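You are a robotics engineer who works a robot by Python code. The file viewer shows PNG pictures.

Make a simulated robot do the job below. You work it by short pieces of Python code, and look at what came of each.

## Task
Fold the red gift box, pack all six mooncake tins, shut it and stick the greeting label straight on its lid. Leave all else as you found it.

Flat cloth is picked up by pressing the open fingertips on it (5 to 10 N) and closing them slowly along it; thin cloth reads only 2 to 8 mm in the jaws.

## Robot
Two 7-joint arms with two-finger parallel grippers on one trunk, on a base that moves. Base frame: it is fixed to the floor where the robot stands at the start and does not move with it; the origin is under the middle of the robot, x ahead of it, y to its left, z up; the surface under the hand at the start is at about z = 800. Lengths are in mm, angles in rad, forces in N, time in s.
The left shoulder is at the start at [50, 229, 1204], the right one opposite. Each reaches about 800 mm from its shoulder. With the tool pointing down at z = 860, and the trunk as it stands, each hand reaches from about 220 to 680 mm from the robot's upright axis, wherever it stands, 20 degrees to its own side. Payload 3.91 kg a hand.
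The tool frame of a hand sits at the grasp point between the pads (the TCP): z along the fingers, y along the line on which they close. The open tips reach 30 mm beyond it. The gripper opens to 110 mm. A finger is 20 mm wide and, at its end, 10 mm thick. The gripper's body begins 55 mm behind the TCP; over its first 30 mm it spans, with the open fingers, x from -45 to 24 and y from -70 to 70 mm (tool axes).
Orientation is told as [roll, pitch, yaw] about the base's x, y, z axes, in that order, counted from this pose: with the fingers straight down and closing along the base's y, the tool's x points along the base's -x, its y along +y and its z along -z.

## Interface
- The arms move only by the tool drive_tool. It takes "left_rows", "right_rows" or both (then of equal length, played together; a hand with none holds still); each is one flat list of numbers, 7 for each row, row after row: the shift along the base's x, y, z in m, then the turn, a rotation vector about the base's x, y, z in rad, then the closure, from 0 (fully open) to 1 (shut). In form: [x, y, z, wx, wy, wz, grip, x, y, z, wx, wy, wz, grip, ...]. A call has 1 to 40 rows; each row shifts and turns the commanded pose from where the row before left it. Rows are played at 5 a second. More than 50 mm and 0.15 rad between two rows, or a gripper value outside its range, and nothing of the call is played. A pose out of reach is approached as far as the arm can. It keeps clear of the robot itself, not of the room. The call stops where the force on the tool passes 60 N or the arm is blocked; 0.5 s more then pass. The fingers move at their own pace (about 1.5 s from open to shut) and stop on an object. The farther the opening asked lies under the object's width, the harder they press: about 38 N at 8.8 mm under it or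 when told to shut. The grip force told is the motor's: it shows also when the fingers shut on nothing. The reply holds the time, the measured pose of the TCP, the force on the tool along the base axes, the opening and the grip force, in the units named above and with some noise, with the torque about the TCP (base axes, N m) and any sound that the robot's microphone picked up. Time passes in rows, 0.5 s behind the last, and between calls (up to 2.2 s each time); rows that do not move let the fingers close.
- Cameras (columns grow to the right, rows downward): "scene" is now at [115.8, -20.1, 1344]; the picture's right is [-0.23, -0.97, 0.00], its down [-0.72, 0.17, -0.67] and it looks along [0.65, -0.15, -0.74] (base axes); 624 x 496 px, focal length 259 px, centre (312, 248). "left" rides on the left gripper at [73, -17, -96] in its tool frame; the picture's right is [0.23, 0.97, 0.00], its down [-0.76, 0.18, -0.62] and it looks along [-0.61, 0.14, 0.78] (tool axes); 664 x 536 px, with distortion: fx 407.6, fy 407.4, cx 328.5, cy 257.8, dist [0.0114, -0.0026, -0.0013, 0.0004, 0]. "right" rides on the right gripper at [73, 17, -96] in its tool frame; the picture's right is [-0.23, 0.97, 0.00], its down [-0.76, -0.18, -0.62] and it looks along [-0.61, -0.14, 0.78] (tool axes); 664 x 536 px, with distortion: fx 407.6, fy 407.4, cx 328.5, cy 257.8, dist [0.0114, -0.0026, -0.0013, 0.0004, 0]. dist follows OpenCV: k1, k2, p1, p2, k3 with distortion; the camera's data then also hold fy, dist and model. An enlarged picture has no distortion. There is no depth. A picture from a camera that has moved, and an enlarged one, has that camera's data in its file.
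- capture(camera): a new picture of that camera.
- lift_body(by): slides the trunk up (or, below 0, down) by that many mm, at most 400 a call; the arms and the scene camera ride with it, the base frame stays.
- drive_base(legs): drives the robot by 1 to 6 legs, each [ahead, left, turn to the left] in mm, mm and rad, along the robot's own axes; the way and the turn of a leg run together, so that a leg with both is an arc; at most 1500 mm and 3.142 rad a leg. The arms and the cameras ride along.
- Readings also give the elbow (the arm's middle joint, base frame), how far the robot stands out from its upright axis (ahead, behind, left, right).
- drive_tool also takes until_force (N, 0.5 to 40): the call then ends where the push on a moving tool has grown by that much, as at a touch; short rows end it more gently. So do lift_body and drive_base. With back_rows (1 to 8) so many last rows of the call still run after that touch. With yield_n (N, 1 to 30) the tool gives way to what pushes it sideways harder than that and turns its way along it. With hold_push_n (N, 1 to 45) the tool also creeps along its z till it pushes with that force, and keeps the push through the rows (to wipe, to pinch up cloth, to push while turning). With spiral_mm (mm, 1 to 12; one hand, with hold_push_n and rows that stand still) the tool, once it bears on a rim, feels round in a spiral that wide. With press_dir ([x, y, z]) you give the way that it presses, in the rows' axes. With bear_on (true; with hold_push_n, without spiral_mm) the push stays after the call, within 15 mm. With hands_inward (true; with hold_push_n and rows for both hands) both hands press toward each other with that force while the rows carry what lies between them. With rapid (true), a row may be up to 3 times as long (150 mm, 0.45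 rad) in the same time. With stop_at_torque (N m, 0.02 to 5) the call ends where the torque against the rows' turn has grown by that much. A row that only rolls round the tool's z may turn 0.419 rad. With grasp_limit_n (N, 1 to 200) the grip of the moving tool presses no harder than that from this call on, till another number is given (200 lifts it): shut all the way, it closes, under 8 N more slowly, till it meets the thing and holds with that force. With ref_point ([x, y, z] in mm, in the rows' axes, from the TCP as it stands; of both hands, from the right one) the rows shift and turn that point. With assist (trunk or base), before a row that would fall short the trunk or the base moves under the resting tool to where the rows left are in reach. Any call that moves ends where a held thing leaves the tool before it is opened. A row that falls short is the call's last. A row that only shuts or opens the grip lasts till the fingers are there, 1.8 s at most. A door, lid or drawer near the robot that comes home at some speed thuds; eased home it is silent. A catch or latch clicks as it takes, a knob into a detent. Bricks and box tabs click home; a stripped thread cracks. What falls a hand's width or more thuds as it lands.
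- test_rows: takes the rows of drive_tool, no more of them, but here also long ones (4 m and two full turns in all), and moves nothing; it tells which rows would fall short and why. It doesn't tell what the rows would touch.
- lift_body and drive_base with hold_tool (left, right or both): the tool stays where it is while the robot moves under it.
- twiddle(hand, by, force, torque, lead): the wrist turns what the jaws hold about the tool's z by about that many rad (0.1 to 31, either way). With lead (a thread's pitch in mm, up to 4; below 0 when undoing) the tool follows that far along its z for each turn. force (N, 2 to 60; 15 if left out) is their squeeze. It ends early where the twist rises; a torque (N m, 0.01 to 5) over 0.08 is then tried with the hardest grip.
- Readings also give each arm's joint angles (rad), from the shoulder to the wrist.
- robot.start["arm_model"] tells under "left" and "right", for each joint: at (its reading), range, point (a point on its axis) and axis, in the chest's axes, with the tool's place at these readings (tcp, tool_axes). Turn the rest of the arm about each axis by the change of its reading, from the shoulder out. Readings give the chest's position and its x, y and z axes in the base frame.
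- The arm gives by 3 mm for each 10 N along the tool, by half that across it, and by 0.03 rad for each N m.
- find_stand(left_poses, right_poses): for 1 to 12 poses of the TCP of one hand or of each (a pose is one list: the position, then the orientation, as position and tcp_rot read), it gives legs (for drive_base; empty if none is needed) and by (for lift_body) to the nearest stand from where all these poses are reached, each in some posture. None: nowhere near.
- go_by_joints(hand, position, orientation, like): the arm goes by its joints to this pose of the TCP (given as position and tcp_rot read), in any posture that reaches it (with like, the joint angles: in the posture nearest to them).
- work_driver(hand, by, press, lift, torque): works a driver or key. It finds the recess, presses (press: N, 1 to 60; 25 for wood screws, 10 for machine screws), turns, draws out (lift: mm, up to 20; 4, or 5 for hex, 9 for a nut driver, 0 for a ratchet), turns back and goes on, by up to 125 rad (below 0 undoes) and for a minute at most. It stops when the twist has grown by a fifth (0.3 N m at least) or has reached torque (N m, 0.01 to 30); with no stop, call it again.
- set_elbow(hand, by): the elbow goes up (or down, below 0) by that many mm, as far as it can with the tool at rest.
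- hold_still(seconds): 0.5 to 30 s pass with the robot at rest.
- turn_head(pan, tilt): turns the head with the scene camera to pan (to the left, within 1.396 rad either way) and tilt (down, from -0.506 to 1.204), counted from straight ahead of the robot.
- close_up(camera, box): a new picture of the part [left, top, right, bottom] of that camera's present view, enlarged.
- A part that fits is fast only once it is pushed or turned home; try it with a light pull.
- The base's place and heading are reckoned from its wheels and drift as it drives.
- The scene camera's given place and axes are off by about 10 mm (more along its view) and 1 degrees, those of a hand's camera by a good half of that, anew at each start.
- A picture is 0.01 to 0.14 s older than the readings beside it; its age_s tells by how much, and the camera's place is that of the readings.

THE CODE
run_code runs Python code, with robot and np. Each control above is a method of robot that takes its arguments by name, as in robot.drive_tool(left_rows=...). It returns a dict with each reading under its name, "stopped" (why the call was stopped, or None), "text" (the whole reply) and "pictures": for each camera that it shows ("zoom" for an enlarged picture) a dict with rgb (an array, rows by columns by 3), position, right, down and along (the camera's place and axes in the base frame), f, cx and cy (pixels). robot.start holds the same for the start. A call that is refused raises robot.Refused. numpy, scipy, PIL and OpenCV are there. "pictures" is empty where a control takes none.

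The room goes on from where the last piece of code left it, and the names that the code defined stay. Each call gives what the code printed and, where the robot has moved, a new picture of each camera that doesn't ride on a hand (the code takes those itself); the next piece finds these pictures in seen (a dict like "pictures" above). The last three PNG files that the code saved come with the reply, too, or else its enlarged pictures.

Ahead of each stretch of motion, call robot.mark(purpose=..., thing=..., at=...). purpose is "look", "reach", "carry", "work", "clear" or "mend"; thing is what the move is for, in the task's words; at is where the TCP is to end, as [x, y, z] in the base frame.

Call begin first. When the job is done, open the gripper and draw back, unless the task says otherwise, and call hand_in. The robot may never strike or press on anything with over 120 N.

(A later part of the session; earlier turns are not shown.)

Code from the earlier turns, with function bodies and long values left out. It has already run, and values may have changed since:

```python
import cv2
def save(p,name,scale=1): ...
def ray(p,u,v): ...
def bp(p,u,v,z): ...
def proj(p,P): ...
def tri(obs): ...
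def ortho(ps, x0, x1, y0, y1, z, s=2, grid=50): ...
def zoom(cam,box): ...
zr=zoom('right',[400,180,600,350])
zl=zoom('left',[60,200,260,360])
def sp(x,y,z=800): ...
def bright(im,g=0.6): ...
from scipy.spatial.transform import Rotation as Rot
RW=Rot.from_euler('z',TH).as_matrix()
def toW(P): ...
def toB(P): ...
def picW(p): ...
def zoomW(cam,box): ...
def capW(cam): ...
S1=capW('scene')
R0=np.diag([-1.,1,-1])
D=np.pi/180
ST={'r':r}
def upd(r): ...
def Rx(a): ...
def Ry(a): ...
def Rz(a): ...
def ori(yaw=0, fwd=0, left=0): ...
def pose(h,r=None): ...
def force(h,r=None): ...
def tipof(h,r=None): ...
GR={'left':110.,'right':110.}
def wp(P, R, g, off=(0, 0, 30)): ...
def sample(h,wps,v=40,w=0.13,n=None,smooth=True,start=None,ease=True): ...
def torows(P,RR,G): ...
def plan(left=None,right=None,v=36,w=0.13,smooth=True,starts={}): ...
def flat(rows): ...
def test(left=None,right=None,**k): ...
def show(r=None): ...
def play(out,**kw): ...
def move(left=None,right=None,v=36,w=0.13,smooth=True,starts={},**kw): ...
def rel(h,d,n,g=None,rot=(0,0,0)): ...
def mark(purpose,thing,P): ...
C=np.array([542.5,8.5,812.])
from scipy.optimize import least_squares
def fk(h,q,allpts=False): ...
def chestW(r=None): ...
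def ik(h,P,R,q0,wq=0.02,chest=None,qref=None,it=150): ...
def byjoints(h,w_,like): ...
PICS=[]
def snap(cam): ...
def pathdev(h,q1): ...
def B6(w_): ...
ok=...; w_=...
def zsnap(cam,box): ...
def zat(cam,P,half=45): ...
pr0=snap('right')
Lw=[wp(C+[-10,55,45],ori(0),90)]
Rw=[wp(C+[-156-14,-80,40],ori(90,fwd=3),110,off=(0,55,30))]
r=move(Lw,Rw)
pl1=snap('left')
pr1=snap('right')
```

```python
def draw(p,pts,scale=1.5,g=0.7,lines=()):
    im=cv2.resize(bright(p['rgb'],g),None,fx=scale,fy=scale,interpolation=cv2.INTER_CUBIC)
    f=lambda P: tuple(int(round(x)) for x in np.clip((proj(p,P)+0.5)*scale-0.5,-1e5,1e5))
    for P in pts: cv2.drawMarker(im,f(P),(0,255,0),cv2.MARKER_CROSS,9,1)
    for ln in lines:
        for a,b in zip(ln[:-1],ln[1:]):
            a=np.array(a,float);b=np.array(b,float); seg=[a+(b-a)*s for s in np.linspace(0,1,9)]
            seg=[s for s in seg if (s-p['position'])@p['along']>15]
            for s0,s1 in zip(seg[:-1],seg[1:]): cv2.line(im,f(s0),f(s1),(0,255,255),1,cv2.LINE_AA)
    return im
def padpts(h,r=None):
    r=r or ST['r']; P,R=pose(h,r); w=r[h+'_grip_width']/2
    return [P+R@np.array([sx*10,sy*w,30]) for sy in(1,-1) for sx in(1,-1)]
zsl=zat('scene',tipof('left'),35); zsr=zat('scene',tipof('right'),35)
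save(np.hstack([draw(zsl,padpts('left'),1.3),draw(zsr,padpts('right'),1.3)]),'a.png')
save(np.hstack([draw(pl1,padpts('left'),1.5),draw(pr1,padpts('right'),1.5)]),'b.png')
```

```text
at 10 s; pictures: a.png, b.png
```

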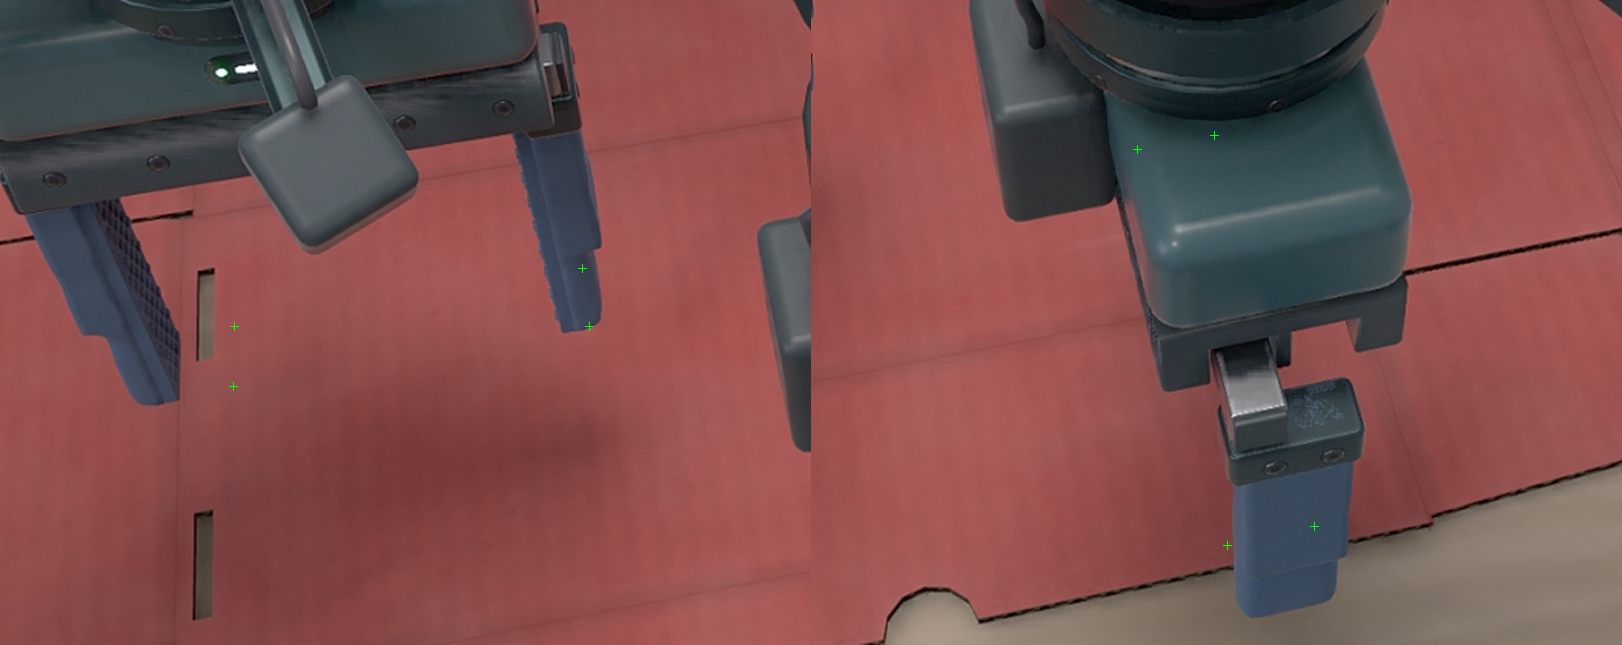

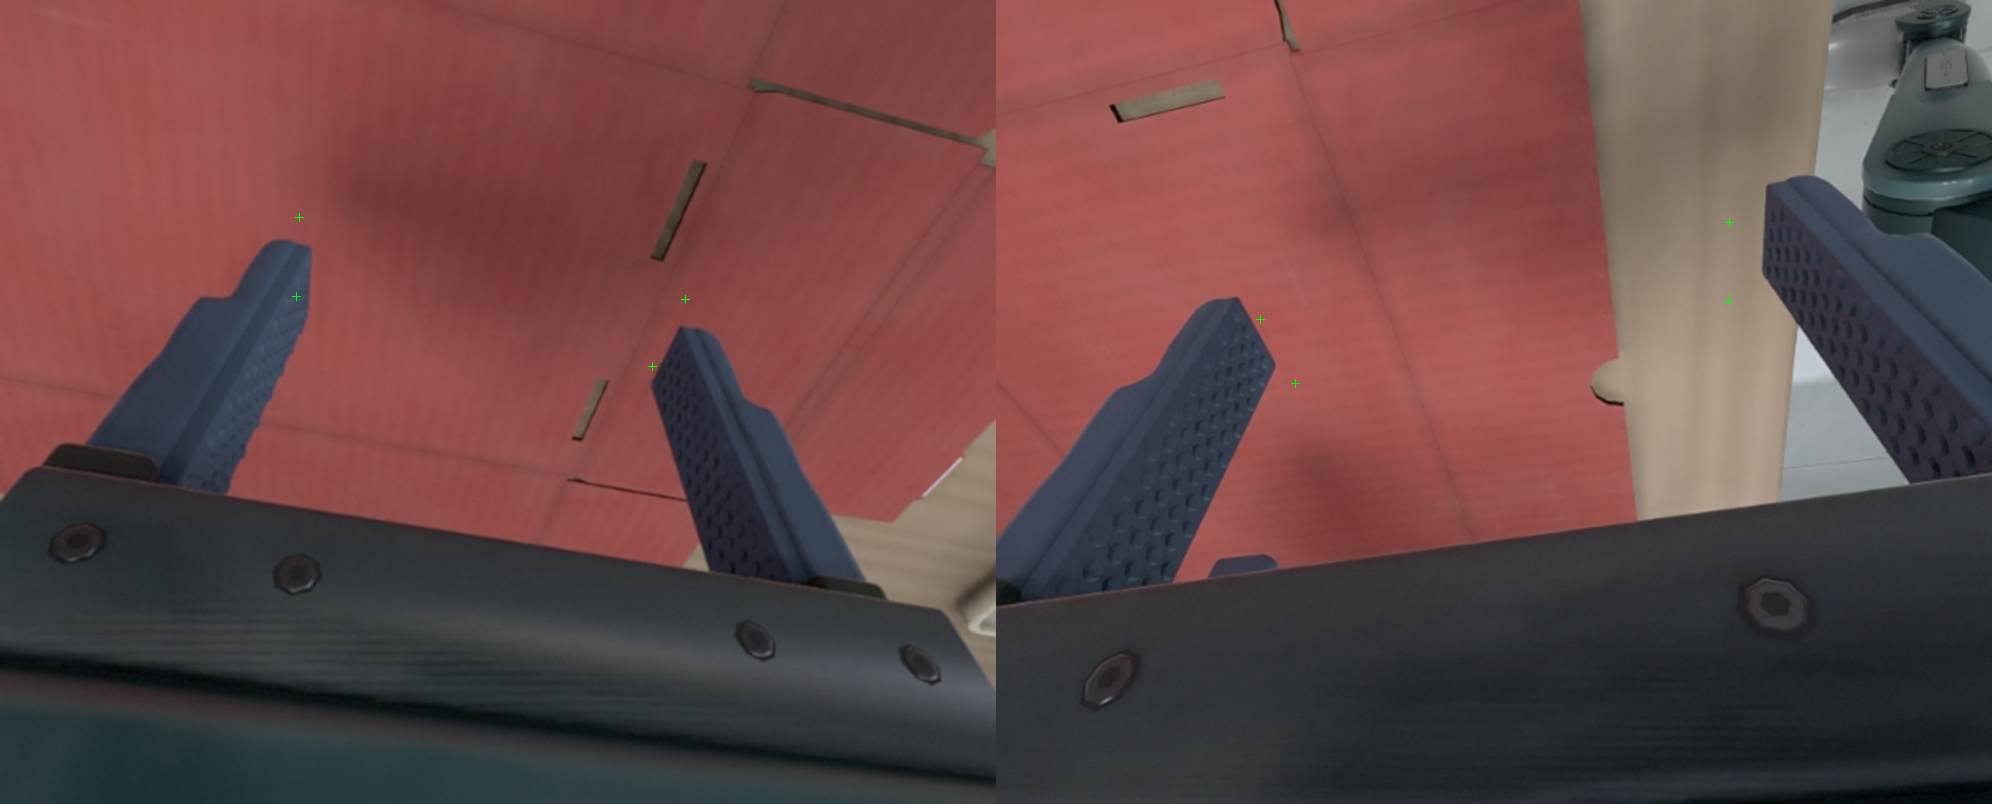

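```python
CAL={c:np.zeros(6) for c in('scene','left','right')}
def fix(p,cal=None,cam=None):
    x=(cal or CAL)[cam or p['cam']]; A=np.array([p['right'],p['down'],p['along']]).T
    U,_,Vt=np.linalg.svd(A); A=U@Vt
    q=dict(p); q['position']=np.array(p['position'])+A@x[:3]; A2=A@Rot.from_rotvec(x[3:]).as_matrix()
    q['right'],q['down'],q['along']=A2.T; return q
def s2p(u,v,s): return ((u+0.5)/s-0.5,(v+0.5)/s-0.5)
S1['cam']='scene'
OB=[]  # (pic, kind, data, (u,v), sigma)
# blank features as read in the first top-down map (x,y at z=812)
FE={'RF':(500,-111.3),'RB':(585.5,-110.8),'LF':(499.8,127.3),'LB':(585.3,127.8),'WR':(387.8,-115.8),'WL':(387.3,130),'N':(398.5,7),
    'a':(468.8,-271.5),'b':(617.5,-270.5),'c':(467.3,288.8),'d':(617.5,289.8),'e':(826,190),'f':(825,-169)}
for k,xy in FE.items(): OB.append((S1,'b',k,tuple(proj(S1,[*xy,812])),0.15))
for p,k,u,v in [(pr0,'RF',319.3,145),(pr0,'RB',140.3,185.5),(pr0,'LF',465,514.5),(pr0,'LB',343,527),(pr0,'WR',592,70),(pr0,'WL',641,500),(pr0,'N',600,338),(pr1,'RF',171.8,101),(pr1,'N',594,381),(pl1,'LF',678.8,211),(pl1,'LB',590,410),(pl1,'d',891,521)]:
    OB.append((p,'b',k,s2p(u,v,1.5),1.0))
for p,h,sx,sy,u,v,s,sg in [(pr1,'right',1,1,771,184,1.5,1),(pr1,'right',-1,1,767,273,1.5,1),(pr1,'right',1,-1,242,296,1.5,1),(pr1,'right',-1,-1,280,365,1.5,1),
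    (pl1,'left',1,-1,312,247,1.5,1),(pl1,'left',1,1,681,326,1.5,1),(pl1,'left',-1,1,652,384,1.5,1),
    (zsl,'left',1,1,179,400,1.3,2),(zsl,'left',-1,1,179,340,1.3,2),(zsl,'left',1,-1,562,332,1.3,2)]:
    OB.append((p,'f',(h,sx,sy),s2p(u,v,s),sg))
OB.append((zsr,'t',('right',(0,63,28)),s2p(1290-811,608,1.3),5))
# start pictures
for p,cam,pts in [(zr,'right',[('a',200,98),('b',100,393)]),(zl,'left',[('c',524,424)])]:
    q=picW(p); q['cam']=cam
    for k,u,v in pts: OB.append((q,'b',k,(u,v),12))
keys=list(FE); ZT=[]
def unpack(x):
    cal={'scene':x[:6],'left':x[6:12],'right':x[12:18]}; return cal,x[18],x[19],x[20],{k:x[21+2*i:23+2*i] for i,k in enumerate(keys)}
def res(x):
    cal,z,hw,rec,F=unpack(x); out=[]
    for p,kind,d,uv,sg in OB:
        if kind=='b': P=np.r_[F[d],z]
        elif kind=='f':
            h,sx,sy=d; P0,R_=pose(h,p['r']); P=P0+R_@np.array([sx*hw,sy*(p['r'][h+'_grip_width']/2+rec),30])
        else:
            P0,R_=pose(d[0],p['r']); P=P0+R_@np.array(d[1],float)
        out+=list((proj(fix(p,cal),P)-uv)/sg)
    out+=list(x[:6]/[8,8,12,.015,.015,.015])+list(x[6:12]/[5,5,7,.009,.009,.009])+list(x[12:18]/[5,5,7,.009,.009,.009])+[(hw-10)/1,(rec-0.5)/0.5]+[(z-zt)/0.7 for zt in ZT]
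    return np.array(out)
x0=np.r_[np.zeros(18),812,10,0.5,np.array([FE[k] for k in keys]).ravel()]
sol=least_squares(res,x0,x_scale='jac'); cal,z,hw,rec,F=unpack(sol.x)
np.set_printoptions(precision=3)
print(cal,z,hw,rec); print({k:np.round(v,1) for k,v in F.items()}); print(np.round(sol.fun,1))
print('sd',np.sqrt(np.diag(np.linalg.inv(sol.jac.T@sol.jac)))[18:25])
CAL.update(cal)
```

```text
{'scene': array([-2.443,  2.668, 31.088,  0.003,  0.006,  0.006]), 'left': array([-0.608, -4.064, -8.122,  0.004, -0.003, -0.006]), 'right': array([ 0.838,  5.159, 14.255,  0.011, -0.011, -0.007])} 802.39482539112 9.590827759144002 0.8600986511105918
{'RF': array([ 509.8, -114.3]), 'RB': array([ 593.2, -114.5]), 'LF': array([511.1, 118. ]), 'LB': array([594.7, 117.8]), 'WR': array([ 400. , -117.4]), 'WL': array([401.7, 121.4]), 'N': array([411.5,   1.3]), 'a': array([ 478. , -270.1]), 'b': array([ 623.2, -270.5]), 'c': array([480.8, 275.3]), 'd': array([627.5, 275.3]), 'e': array([830.6, 176.7]), 'f': array([ 827. , -173.4])}
[-0.1 -0.4 -0.3 -0.1 -0.2  0.5  0.   0.1 -0.6  0.8 -0.1 -0.1  1.2  0.   0.1 -0.1  0.1 -0.  -0.   0.   0.1 -0.2  0.   0.   0.  -0.  -0.2 -1.3  0.1 -0.5 -0.3
 -0.1 -0.6  0.2 -1.1 -1.   0.2 -0.6 -0.4  0.3  0.5  0.6  0.4  2.2 -0.4  0.3  0.1 -0.3  0.2 -0.2 -0.   0.  -0.2 -0.6  0.3  0.2  0.3  0.2 -0.1 -0.   0.4 -0.2
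 -0.2  0.2 -0.1  0.1  0.4 -0.5  0.1  0.  -1.6 -1.4  0.8  0.1  0.6  0.3 -0.8 -0.  -0.3  0.3  2.6  0.2  0.4  0.4 -0.1 -0.8 -1.2  0.4 -0.3 -0.7  0.2  1.   2.
  1.2 -1.2 -0.8 -0.4  0.7]
sd [0.961 0.148 0.285 0.708 0.43  1.086 0.594]
at 10 s; pictures: none, as the robot has not moved
```

```python
C=np.array([552.2,1.8,802.4])
Lw=[wp(C+[-8,55,7],ori(0),90)]
Rw=[wp([395,-78,807],ori(90,fwd=3),110,off=(0,55,30))]
mark('reach','red gift box: floor and front wall',Lw[0][0])
r=move(Lw,Rw,v=20)
mark('work','red gift box: hold the floor down',C+[-8,55,30])
r=play({'left':rel('left',[0,0,-16],8)},until_force=14)
def still(h='left',n=3): return play({h:rel(h,[0,0,0],n)})
mark('reach','red gift box: edge of the front wall',[450,-78,833])
r=play({'right':rel('right',[0,0,-11],12)},until_force=2.5)
def padedge(h,s,r=None):
    r=r or ST['r']; P,R=pose(h,r); return P+R@np.array([0,s*r[h+'_grip_width']/2,30])
print(padedge('right',1),padedge('right',-1))
pr2=snap('right'); save(pr2,'R.png',1.5); save(zsnap('right',[440,70,600,200]),'z.png',1.3)
```

```text
t 10.8 stopped: None trunk [-424.0, 79.0] []
  left tip [544.9  55.5 810.9] rpy [-0.3 -0.1 -0.1] F [-0.3  0.4  0.5] M [ 0.03 -0.02  0.01] w 89.4 gf 0.1
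  right tip [450.1 -77.7 808.3] rpy [-3.4 -0.3 90.3] F [ 0.3  0.5 -1. ] M [-0.02 -0.05  0.01] w 109.8 gf 0.2
t 13.0 stopped: stopped in row 8 (left hand): the force on the tool changed by as much as was asked; the commanded pose now lies on the row's line, as far along as the tool got trunk [-424.0, 79.0] []
  left tip [546.3  56.6 803.5] rpy [-0.  -0.3  0. ] F [0.6 1.1 3.3] M [ 0.01  0.   -0.04] w 89.4 gf 0.2
  right tip [450.  -79.  808.6] rpy [-3.6 -0.3 90.2] F [ 0.2 -0.9  0.7] M [ 0.    0.   -0.03] w 109.8 gf 0.2
t 15.1 stopped: stopped in row 8 (right hand): the force on the tool changed by as much as was asked; the commanded pose now lies on the row's line, as far along as the tool got trunk [-424.0, 79.0] []
  left tip [546.   56.7 803.5] rpy [ 0.  -0.2  0. ] F [ 0.6 -0.9  0.1] M [ 0.01 -0.01 -0.01] w 89.4 gf 0.0
  right tip [450.1 -77.9 803.3] rpy [-3.4 -0.3 90.1] F [ 0.6 -0.5  1.1] M [-0.03  0.03  0.01] w 109.8 gf 0.0
[395.309 -77.905 799.963] [504.911 -77.846 806.546]
at 15 s; pictures: scene, R.png, z.png
```

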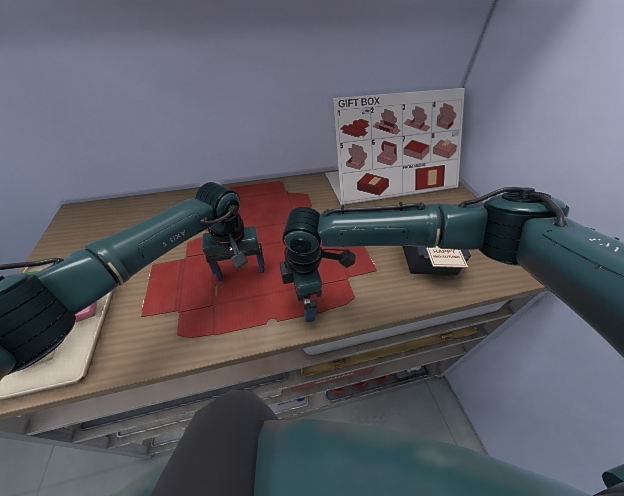

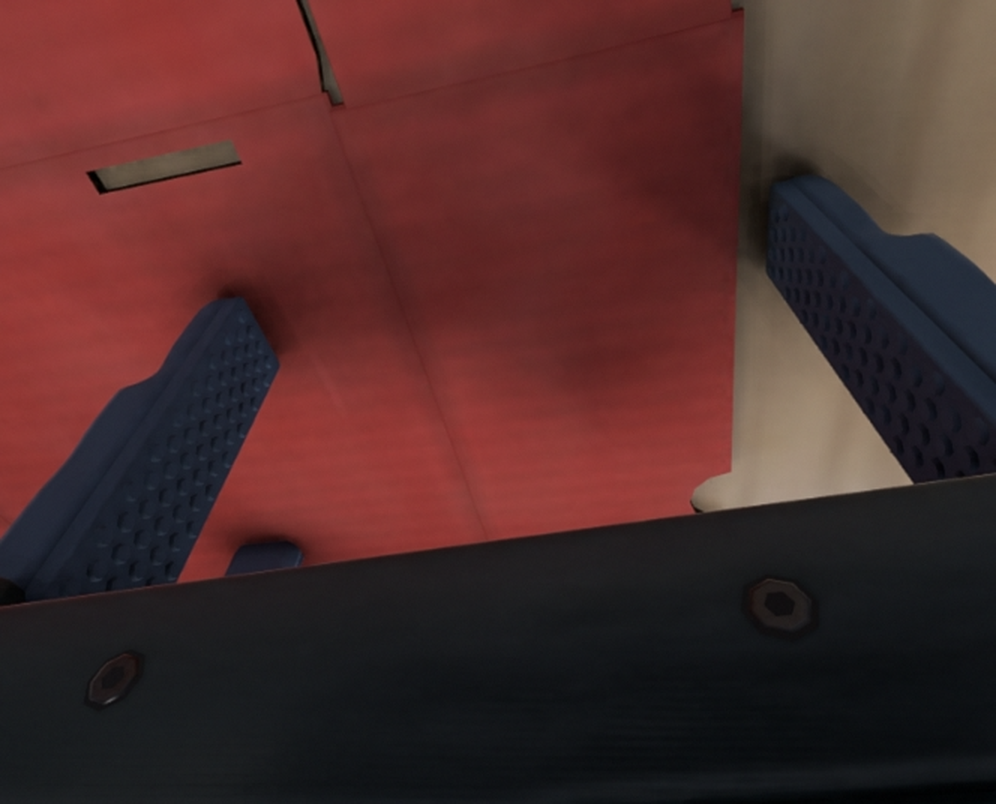

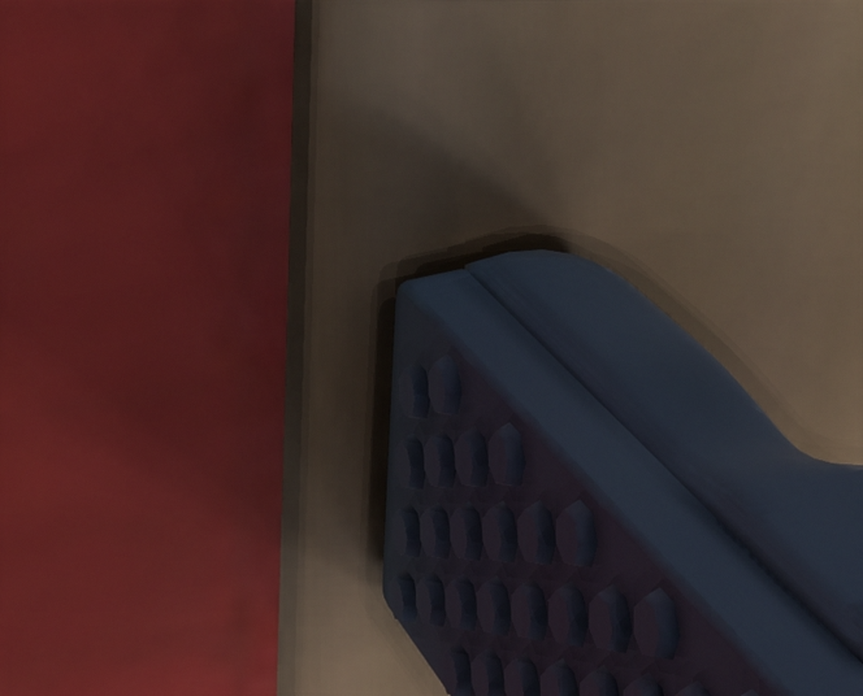

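```python
mark('work','red gift box: hold the floor down',C+[-8,55,30])
r=play({'left':rel('left',[0,0,-6.5],3)+rel('left',[0,0,0],2)})
mark('work','red gift box: fold the front wall up',[458,-78,833])
r=play({'right':rel('right',[8,0,0],4)+rel('right',[0,0,0],3)})
print(padedge('right',1),padedge('right',-1))
save(zsnap('right',[440,70,600,200]),'z.png',1.3)
```

```text
t 16.1 stopped: None trunk [-424.0, 79.0] ['left_mean force: [-2.44, 3.84, 13.86]', 'right_mean force: [-0.22, 0.27, 0.02]']
  left tip [546.2  56.4 803.4] rpy [ 0.  -0.2  0. ] F [-3.2  3.2 14.4] M [0.06 0.15 0.01] w 89.5 gf 1.3
  right tip [449.4 -77.  804.2] rpy [-3.5 -0.4 90.1] F [-0.6  0.1 -0.1] M [ 0.04  0.01 -0.02] w 109.8 gf 0.0
t 17.6 stopped: None trunk [-424.0, 79.0] ['left_mean force: [-1.76, 2.97, 13.26]', 'right_mean force: [-2.82, -0.14, -0.05]']
  left tip [546.6  56.3 803.4] rpy [-0.1 -0.2  0. ] F [-2.4  1.7 13.3] M [0.03 0.09 0.04] w 89.4 gf 0.0
  right tip [457.1 -79.5 804.5] rpy [-3.3 -0.2 90.2] F [-3.4 -1.4 -1.4] M [-0.01  0.04  0.01] w 109.8 gf 0.2
[402.264 -79.647 801.421] [511.885 -79.348 807.676]
at 18 s; pictures: scene, z.png
```

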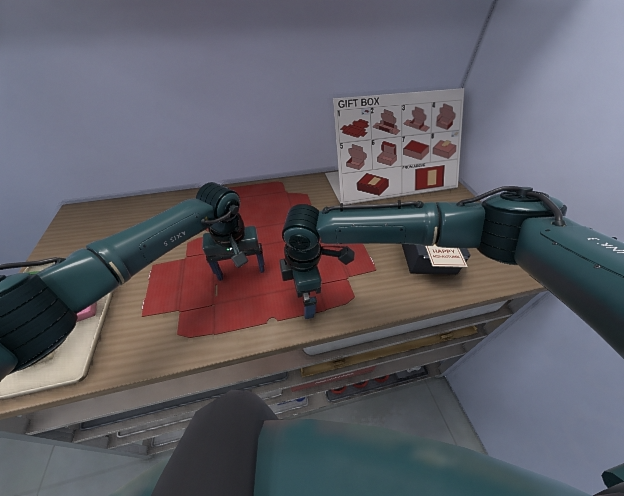

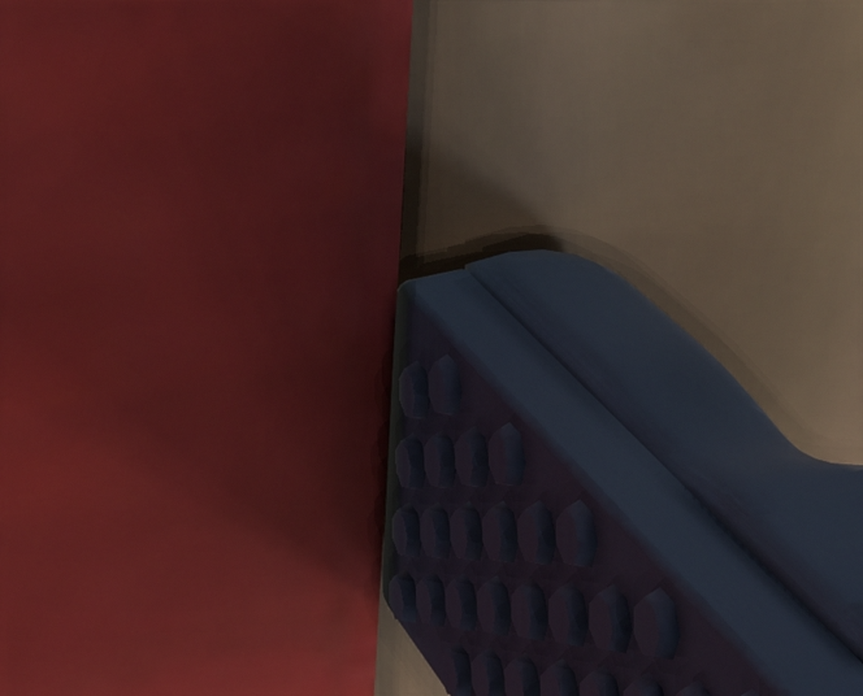

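```python
def rowsfrom(h,pts,g=None,rots=None):
    # pts: list of cumulative shifts (W frame) from the present commanded pose
    rows=[]; prev=np.zeros(3); pr=np.eye(3)
    for i,p in enumerate(pts):
        gg=GR[h] if g is None else (g[i] if hasattr(g,'__len__') else g)
        Rr=np.eye(3) if rots is None else rots[i]
        rows.append(list(RW@(np.array(p,float)-prev)/1000)+list(RW@Rot.from_matrix(Rr@pr.T).as_rotvec())+[float(np.clip(1-gg/110,0,1))]); prev=np.array(p,float); pr=Rr
    return rows
Rr=72.6
pts=[[1.2,0,-0.8]]+[[1.2+Rr*(1-np.cos(t*D)),0,-0.8+Rr*np.sin(t*D)] for t in (2,5,10,15,20,25,25,25,25)]
r=play({'right':rowsfrom('right',pts)})
print(padedge('right',1))
save(snap('right'),'R.png',1.3); save(zat('scene',[440,0,820],70),'z.png',1.5)
```

```text
t 20.4 stopped: None trunk [-424.0, 79.0] ['left_mean force: [-0.42, 1.78, 13.04]', 'right_mean force: [-0.01, -0.12, 0.31]']
  left tip [548.3  56.9 802.5] rpy [ 0.1 -0.3  0.3] F [-0.5  1.  12.3] M [0.07 0.09 0.14] w 89.4 gf 0.1
  right tip [466.5 -78.2 834.8] rpy [-3.6 -0.2 90.2] F [ 0.8 -0.8  0.3] M [0.01 0.   0.02] w 109.8 gf 0.0
[411.725 -78.393 831.356]
at 20 s; pictures: scene, R.png, z.png
```

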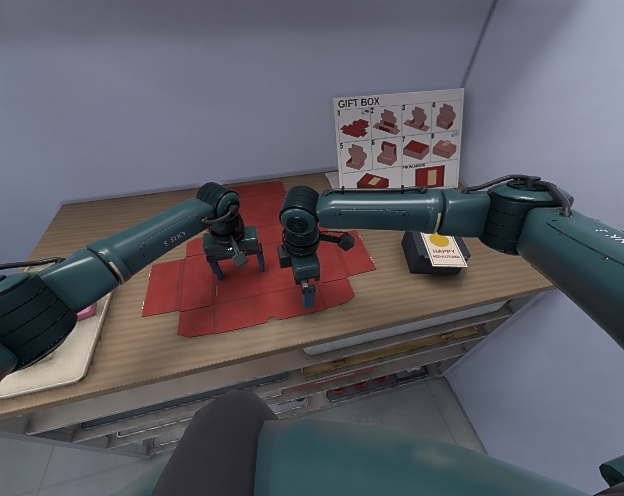

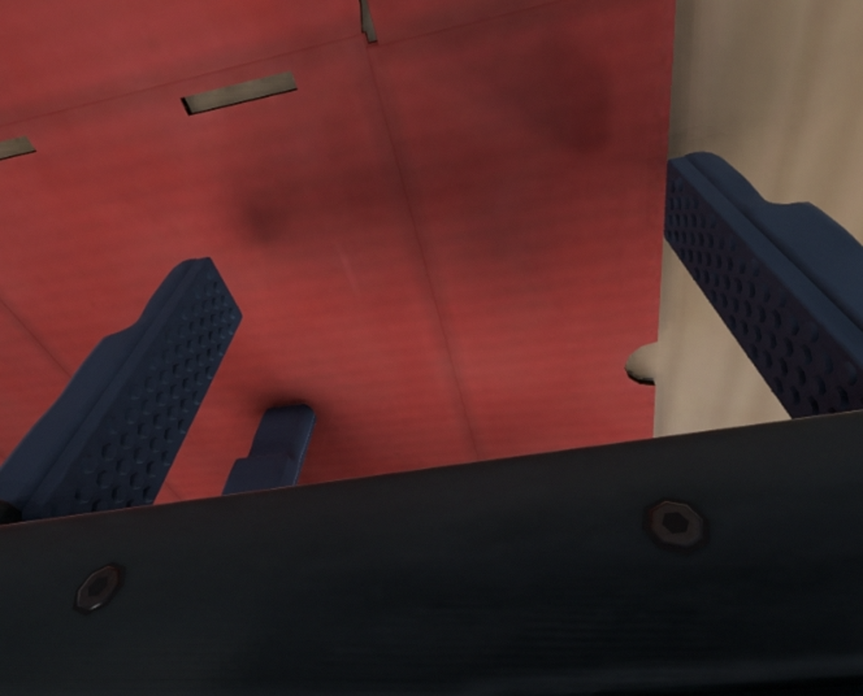

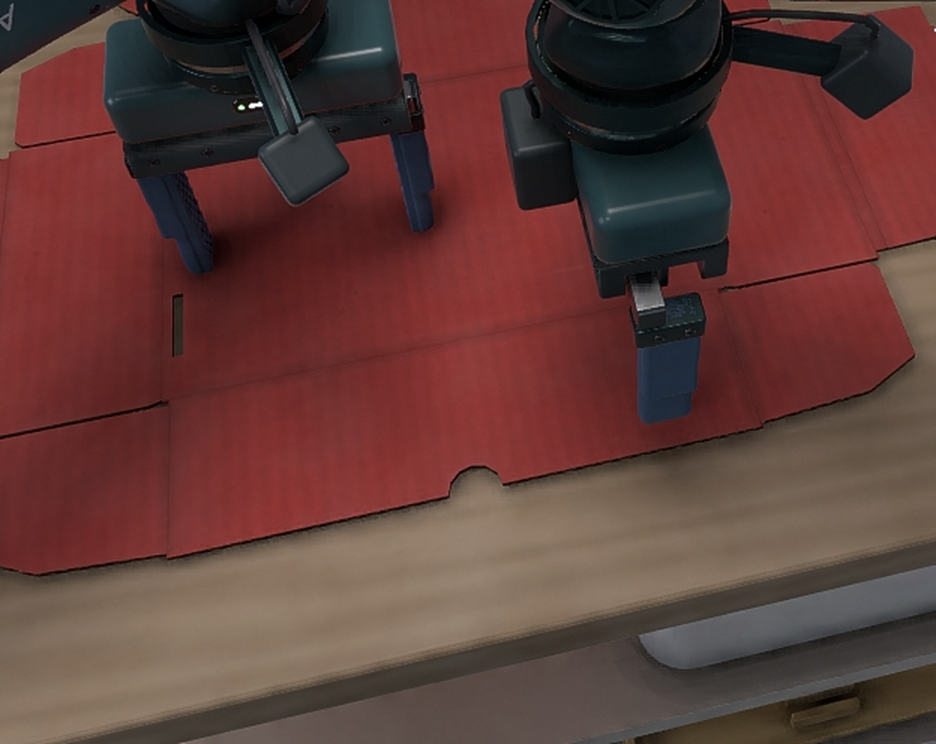

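```python
# blank model (mm), hinge lines in the mid-plane
G=dict(U=78.9,V=122.7,H=72.6,VE=119.5,EL=74.5,ST=6.8,HI=70.5,LL=153.8,VL=111.5,DF=63.3,TF=66.3,VT=107)
def T(R=np.eye(3),t=(0,0,0)):
    M=np.eye(4); M[:3,:3]=R; M[:3,3]=t; return M
def hinge(p,axis,a):
    R=Rot.from_rotvec(np.array(axis,float)*a*D).as_matrix(); p=np.array(p,float); return T(R,p-R@p)
BX=dict(x=552.2,y=1.8,yaw=-0.33,z=801.5,front=0,back=0,lid=0,tuck=0)
for s in 'LR':
    for k in('ef','eb','o','s','i','d'): BX[k+s]=0
def panels(b=None):
    b=b or BX; g=G; U,V,H,VE,EL=g['U'],g['V'],g['H'],g['VE'],g['EL']
    M0=T(Rz(b['yaw']),(b['x'],b['y'],b['z'])); P={}
    P['base']=(M0,[(-U,-V),(U,-V),(U,V),(-U,V)])
    Mf=M0@hinge((-U,0,0),(0,1,0),b['front']); P['front']=(Mf,[(-U,-VE),(-U-H,-VE),(-U-H,VE),(-U,VE)])
    Mb=M0@hinge((U,0,0),(0,-1,0),b['back']); P['back']=(Mb,[(U,-VE),(U+H,-VE),(U+H,VE),(U,VE)])
    Ml=Mb@hinge((U+H,0,0),(0,-1,0),b['lid']); a=U+H; e=a+g['LL']; VL=g['VL']; P['lid']=(Ml,[(a,-VL),(e,-VL),(e,VL),(a,VL)])
    Mt=Ml@hinge((e,0,0),(0,-1,0),b['tuck']); VT=g['VT']; f=e+g['TF']; P['tuck']=(Mt,[(e,-VT),(f-20,-VT),(f-6,-VT+6),(f,-VT+20),(f,VT-20),(f-6,VT-6),(f-20,VT),(e,VT)])
    for s,n in((1,'L'),(-1,'R')):
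        for k,M,su in(('ef',Mf,-1),('eb',Mb,1)):
            P[k+n]=(M@hinge((0,s*VE,0),(s,0,0),b[k+n]),[(su*(U+2.5),s*VE),(su*(U+2.5),s*(VE+EL)),(su*(U+55),s*(VE+EL)),(su*(U+67),s*(VE+EL-25)),(su*(U+70.5),s*VE)])
        Mo=M0@hinge((0,s*V,0),(s,0,0),b['o'+n]); v1=V+H+0.4; P['o'+n]=(Mo,[(-U-1,s*V),(U+1,s*V),(U+1,s*v1),(-U-1,s*v1)])
        Ms=Mo@hinge((0,s*v1,0),(s,0,0),b['s'+n]); v2=v1+g['ST']; P['s'+n]=(Ms,[(-76,s*v1),(76,s*v1),(76,s*v2),(-76,s*v2)])
        Mi=Ms@hinge((0,s*v2,0),(s,0,0),b['i'+n]); v3=v2+g['HI']; P['i'+n]=(Mi,[(-76,s*v2),(76,s*v2),(73,s*v3),(-73,s*v3)])
        DF=g['DF']; P['d'+n]=(Ml@hinge((0,s*VL,0),(s,0,0),b['d'+n]),[(a+2,s*VL),(a+5,s*(VL+16)),(a+18,s*(VL+32)),(a+40,s*(VL+49)),(a+66,s*(VL+DF)),(a+124,s*(VL+DF)),(a+146,s*VL)])
    return P
def bpt(name,u,v,n=0,b=None): return (panels(b)[name][0]@np.array([u,v,n,1.]))[:3]
def outlines(b=None,n=0,names=None):
    return [[(M@np.array([u,v,n,1.]))[:3] for u,v in pl+pl[:1]] for k,(M,pl) in panels(b).items() if names is None or k in names]
def over(p,scale=1.5,b=None,n=0,names=None,pts=()): return draw(fix(p),pts,scale,0.75,outlines(b,n,names))
pr=snap('right'); pl=snap('left'); zs=zsnap('scene',[130,190,390,345])
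save(np.hstack([over(pl,1.4,n=1.3),over(pr,1.4,n=1.3)]),'a.png'); save(over(zs,2.5,n=1.3),'b.png')
```

```text
at 20 s; pictures: a.png, b.png
```

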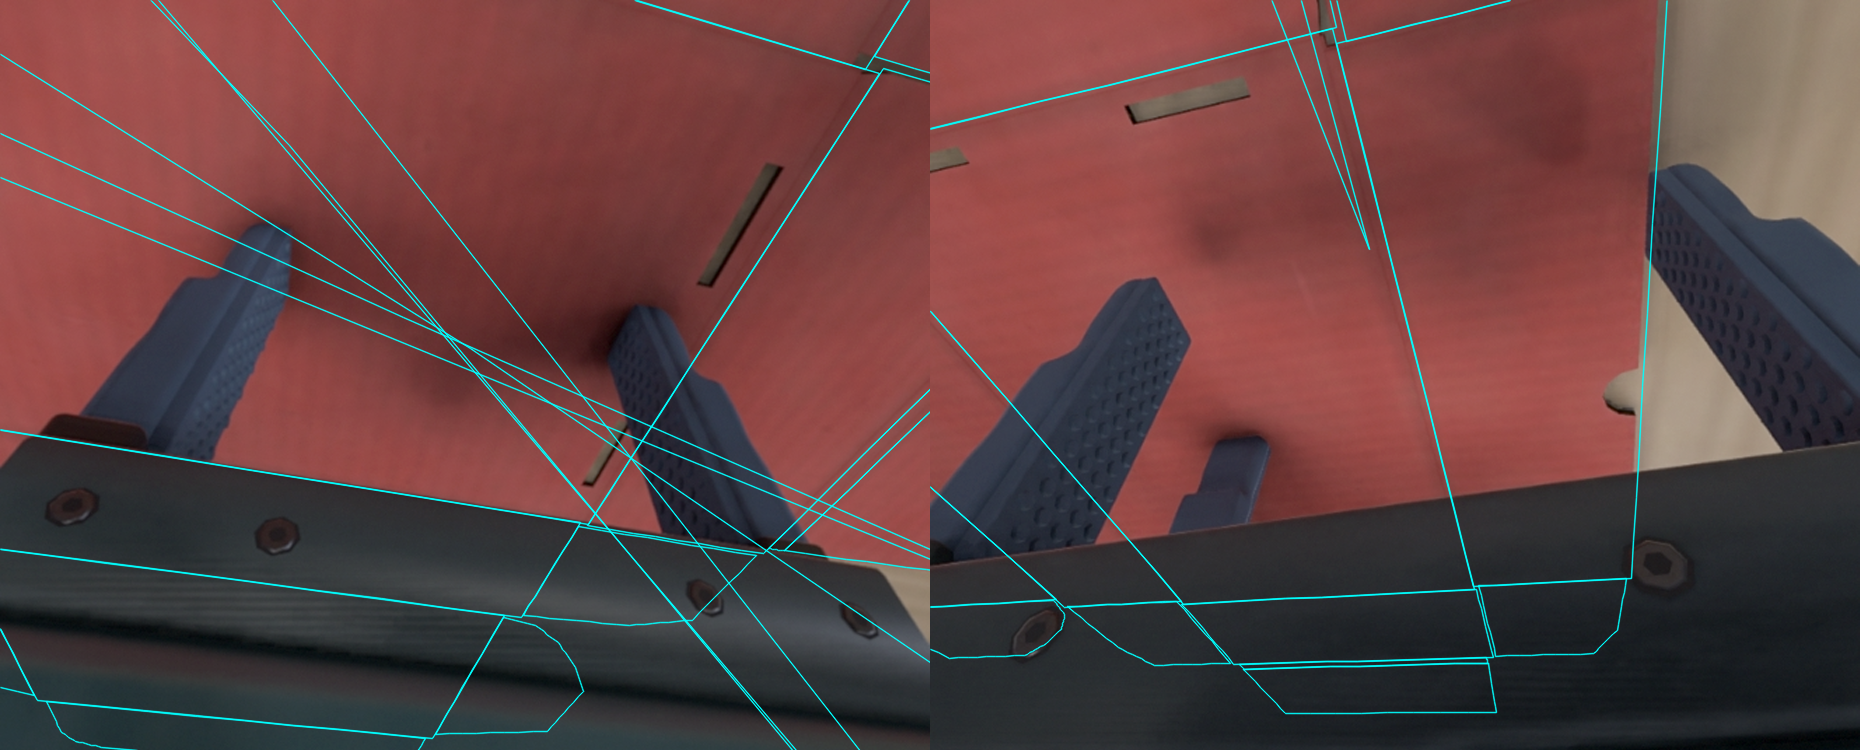

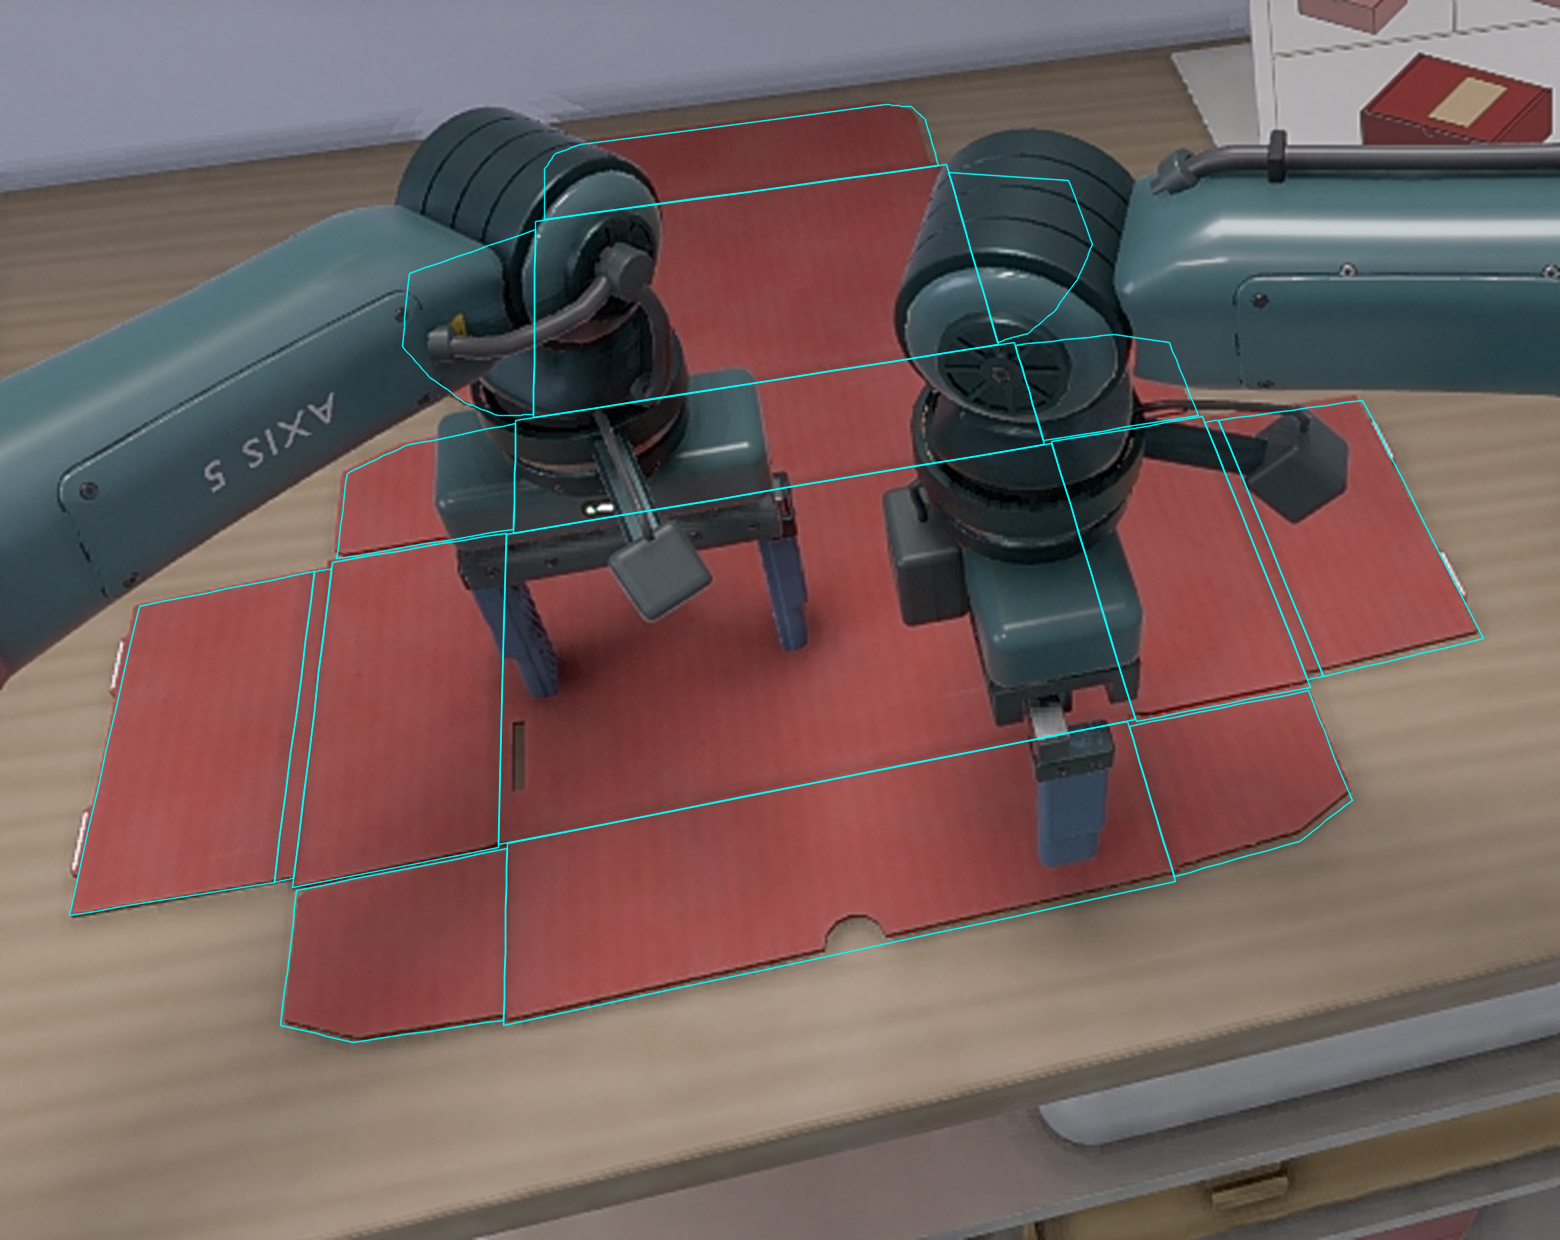

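```python
def draw(p,pts,scale=1.5,g=0.7,lines=()):
    im=cv2.resize(bright(p['rgb'],g),None,fx=scale,fy=scale,interpolation=cv2.INTER_CUBIC)
    f=lambda P: tuple(int(round(x)) for x in np.clip((proj(p,P)+0.5)*scale-0.5,-3e4,3e4))
    okp=lambda s: (s-p['position'])@p['along']>0.45*np.linalg.norm(s-p['position'])
    for P in pts: cv2.drawMarker(im,f(P),(0,255,0),cv2.MARKER_CROSS,9,1)
    for ln in lines:
        for a,b in zip(ln[:-1],ln[1:]):
            a=np.array(a,float);b=np.array(b,float); seg=[a+(b-a)*s for s in np.linspace(0,1,13)]
            for s0,s1 in zip(seg[:-1],seg[1:]):
                if okp(s0) and okp(s1): cv2.line(im,f(s0),f(s1),(0,255,255),1,cv2.LINE_AA)
    return im
BX.update(x=554.0,yaw=0.0)
mark('mend','red gift box: edge of the front wall',[455,-78,833])
out=plan(right=[wp([400,-78,812],ori(90,fwd=2.6),110,off=(0,55,30)),wp([400,-78,801.5],ori(90,fwd=2.6),110,off=(0,55,30))],v=8)
out['left']=rel('left',[0,0,-7],len(out['right']))
r=play(out); print(padedge('right',1),padedge('right',-1))
r=play({'right':rel('right',[0,0,-4],6)},until_force=2.0); print(padedge('right',1),padedge('right',-1))
```

```text
t 22.1 stopped: None trunk [-424.0, 79.0] []
  left tip [548.3  57.  802.4] rpy [-0.  -0.5  0.3] F [-1.1  2.4 24.8] M [0.19 0.2  0.13] w 89.4 gf 0.1
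  right tip [453.9 -79.9 803.3] rpy [-2.6  0.1 90.2] F [-0.9  0.9  2.4] M [ 0.05  0.22 -0.03] w 109.8 gf 0.0
[399.058 -80.102 800.807] [508.742 -79.778 805.856]
t 23.4 stopped: stopped in row 4 (right hand): the force on the tool changed by as much as was asked; the commanded pose now lies on the row's line, as far along as the tool got trunk [-424.0, 79.0] []
  left tip [550.9  57.1 803.4] rpy [-0.  -0.5  0.3] F [-0.9  0.8  3.8] M [-0.01  0.06  0.02] w 89.4 gf 0.0
  right tip [455.1 -78.3 802.5] rpy [-2.2  0.  90. ] F [-1.6 -0.5  1.3] M [-0.01  0.12 -0.03] w 109.8 gf 0.1
[400.283 -78.262 800.382] [510.    -78.272 804.663]
at 23 s; pictures: scene
```

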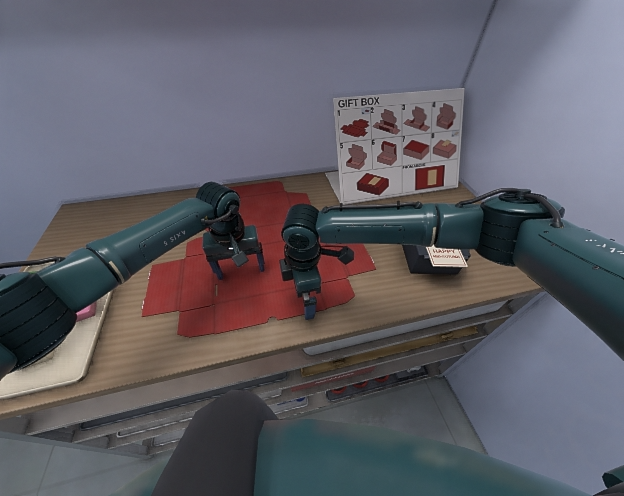

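```python
def dirB(d): d=RW@np.array(d,float); return [float(x) for x in d/np.linalg.norm(d)]
mark('work','red gift box: hold the floor down',pose('left')[0])
r=play({'left':rel('left',[0,0,0],4)},hold_push_n=26,bear_on=True); print(padedge('right',1),padedge('right',-1))
za=zsnap('right',[440,70,600,200])
mark('work','red gift box: fold the front wall up',[460,-78,840])
r=play({'right':rel('right',[0,0,0],5)},hold_push_n=6,press_dir=dirB([1,0,0])); print(padedge('right',1),padedge('right',-1))
zb=zsnap('right',[440,70,600,200])
save(np.hstack([bright(za['rgb']),bright(zb['rgb'])]),'z.png',1.2)
print(r['text'])
```

```text
t 24.4 stopped: None trunk [-424.0, 79.0] ['left_mean force: [-2.32, 4.8, 19.57]', 'right_mean force: [-0.02, -0.09, 0.51]']
  left tip [550.9  57.1 803.2] rpy [-0.  -0.5  0.3] F [-5.9  5.  27.6] M [0.08 0.29 0.01] w 89.4 gf 0.0
  right tip [455.3 -79.2 802.5] rpy [-2.4  0.  90.1] F [1.1 0.8 0.8] M [0.01 0.   0.03] w 109.8 gf 0.0
[400.477 -79.232 800.221] [510.18  -79.133 804.832]
t 25.6 stopped: None trunk [-424.0, 79.0] ['left_mean force: [-2.93, 6.43, 26.37]', 'right_mean force: [-2.61, 0.17, -0.08]']
  left tip [551.2  57.  803.2] rpy [-0.  -0.6  0.4] F [-4.3  5.1 24.4] M [0.08 0.22 0.04] w 89.4 gf 0.2
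  right tip [458.3 -78.2 803. ] rpy [-2.1 -0.1 90.2] F [-5.7 -2.3 -0.5] M [-0.04  0.22  0.12] w 109.8 gf 0.3
[403.445 -78.407 801.043] [513.173 -77.983 804.995]
time_s: 25.6
left_position: [693.0, 114.8, 833.2]
left_tcp_rot: [0.0, -0.011, -0.316]
left_wrist_force: [-2.5, 6.2, 24.4]
left_mean force: [-2.93, 6.43, 26.37]
left_still pressing with: 26
left_moment: [0.14, 0.18, 0.04]
left_grip_width: 89.4
left_gripper_force: 0.2
left_joint angles: [1.105, 0.147, -1.33, 0.965, -2.047, 1.436, -2.342]
left_elbow: [546.2, 374.2, 1069.5]
right_position: [561.2, 16.4, 833.0]
right_tcp_rot: [-0.036, -0.001, 1.251]
right_wrist_force: [-6.1, -0.4, -0.5]
right_mean force: [-2.61, 0.17, -0.08]
right_moment: [0.03, 0.22, 0.12]
right_grip_width: 109.8
right_gripper_force: 0.3
right_joint angles: [1.143, 0.424, -1.569, 1.532, 1.154, -1.374, -0.426]
right_elbow: [345.2, -185.5, 1082.7]
right joints allow a turn about the tool's z of: [4.189, -2.618]
trunk travel left (down, up): [-424.0, 79.0]
robot x, y, heading: [155.5, 237.1, -0.331]
stands out: [596.0, 295.0, 325.0, 397.0]
chest position: [150.1, 236.7, 1203.9]
chest axes: [[0.948, -0.3182, 0.003], [0.3183, 0.948, 0.0], [-0.0028, 0.001, 1.0]]
head pan, tilt: [-0.227, 0.84]
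at 26 s; pictures: scene, z.png
```

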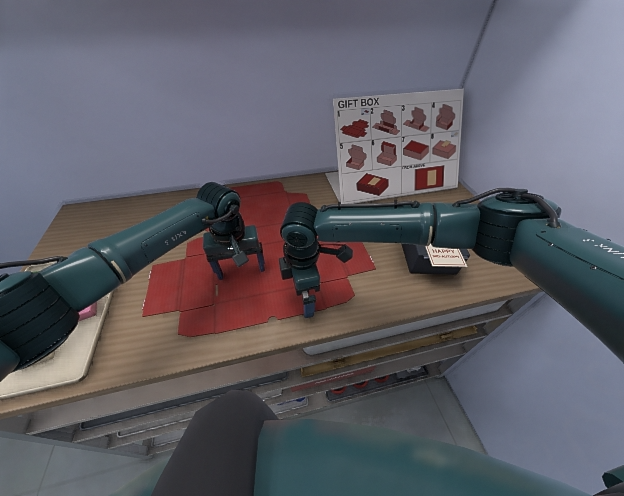

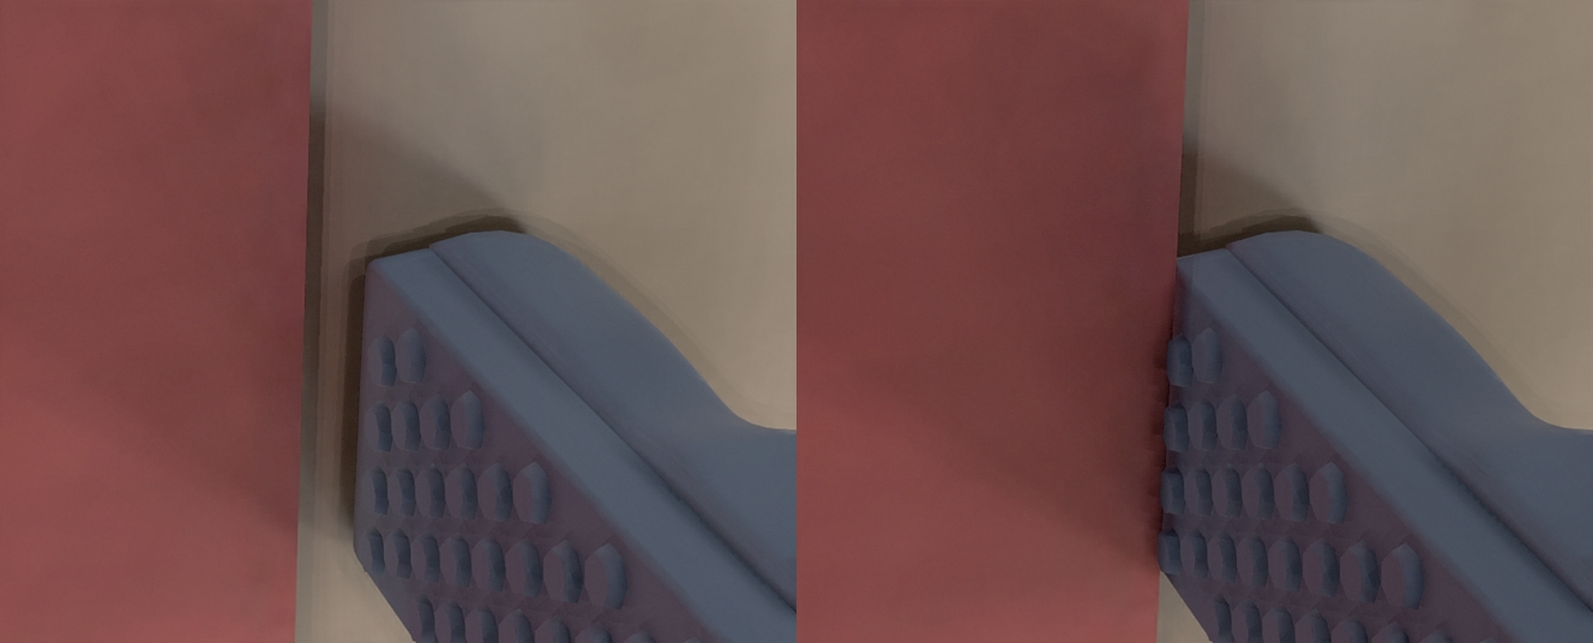

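```python
pts=[[Rr*(1-np.cos(t*D)),0,Rr*np.sin(t*D)] for t in (2,5,9,13,17,21,25,25,25)]
r=play({'right':rowsfrom('right',pts)},hold_push_n=6,press_dir=dirB([1,0,0]))
print(padedge('right',1))
save(snap('right'),'R.png',1.3); save(zat('scene',[440,0,820],70),'z.png',1.5)
```

```text
t 27.7 stopped: None trunk [-424.0, 79.0] ['left_mean force: [-1.14, 4.34, 24.69]', 'right_mean force: [0.63, -0.15, 0.12]']
  left tip [550.1  56.1 802.9] rpy [-0.1 -0.6  0.7] F [-2.   4.  25.1] M [0.11 0.22 0.17] w 89.4 gf 0.0
  right tip [473.6 -77.7 833.2] rpy [-2.5 -0.2 90.2] F [ 0.  -0.6  0. ] M [0.03 0.04 0.  ] w 109.8 gf 0.0
[418.721 -77.879 830.868]
at 28 s; pictures: scene, R.png, z.png
```

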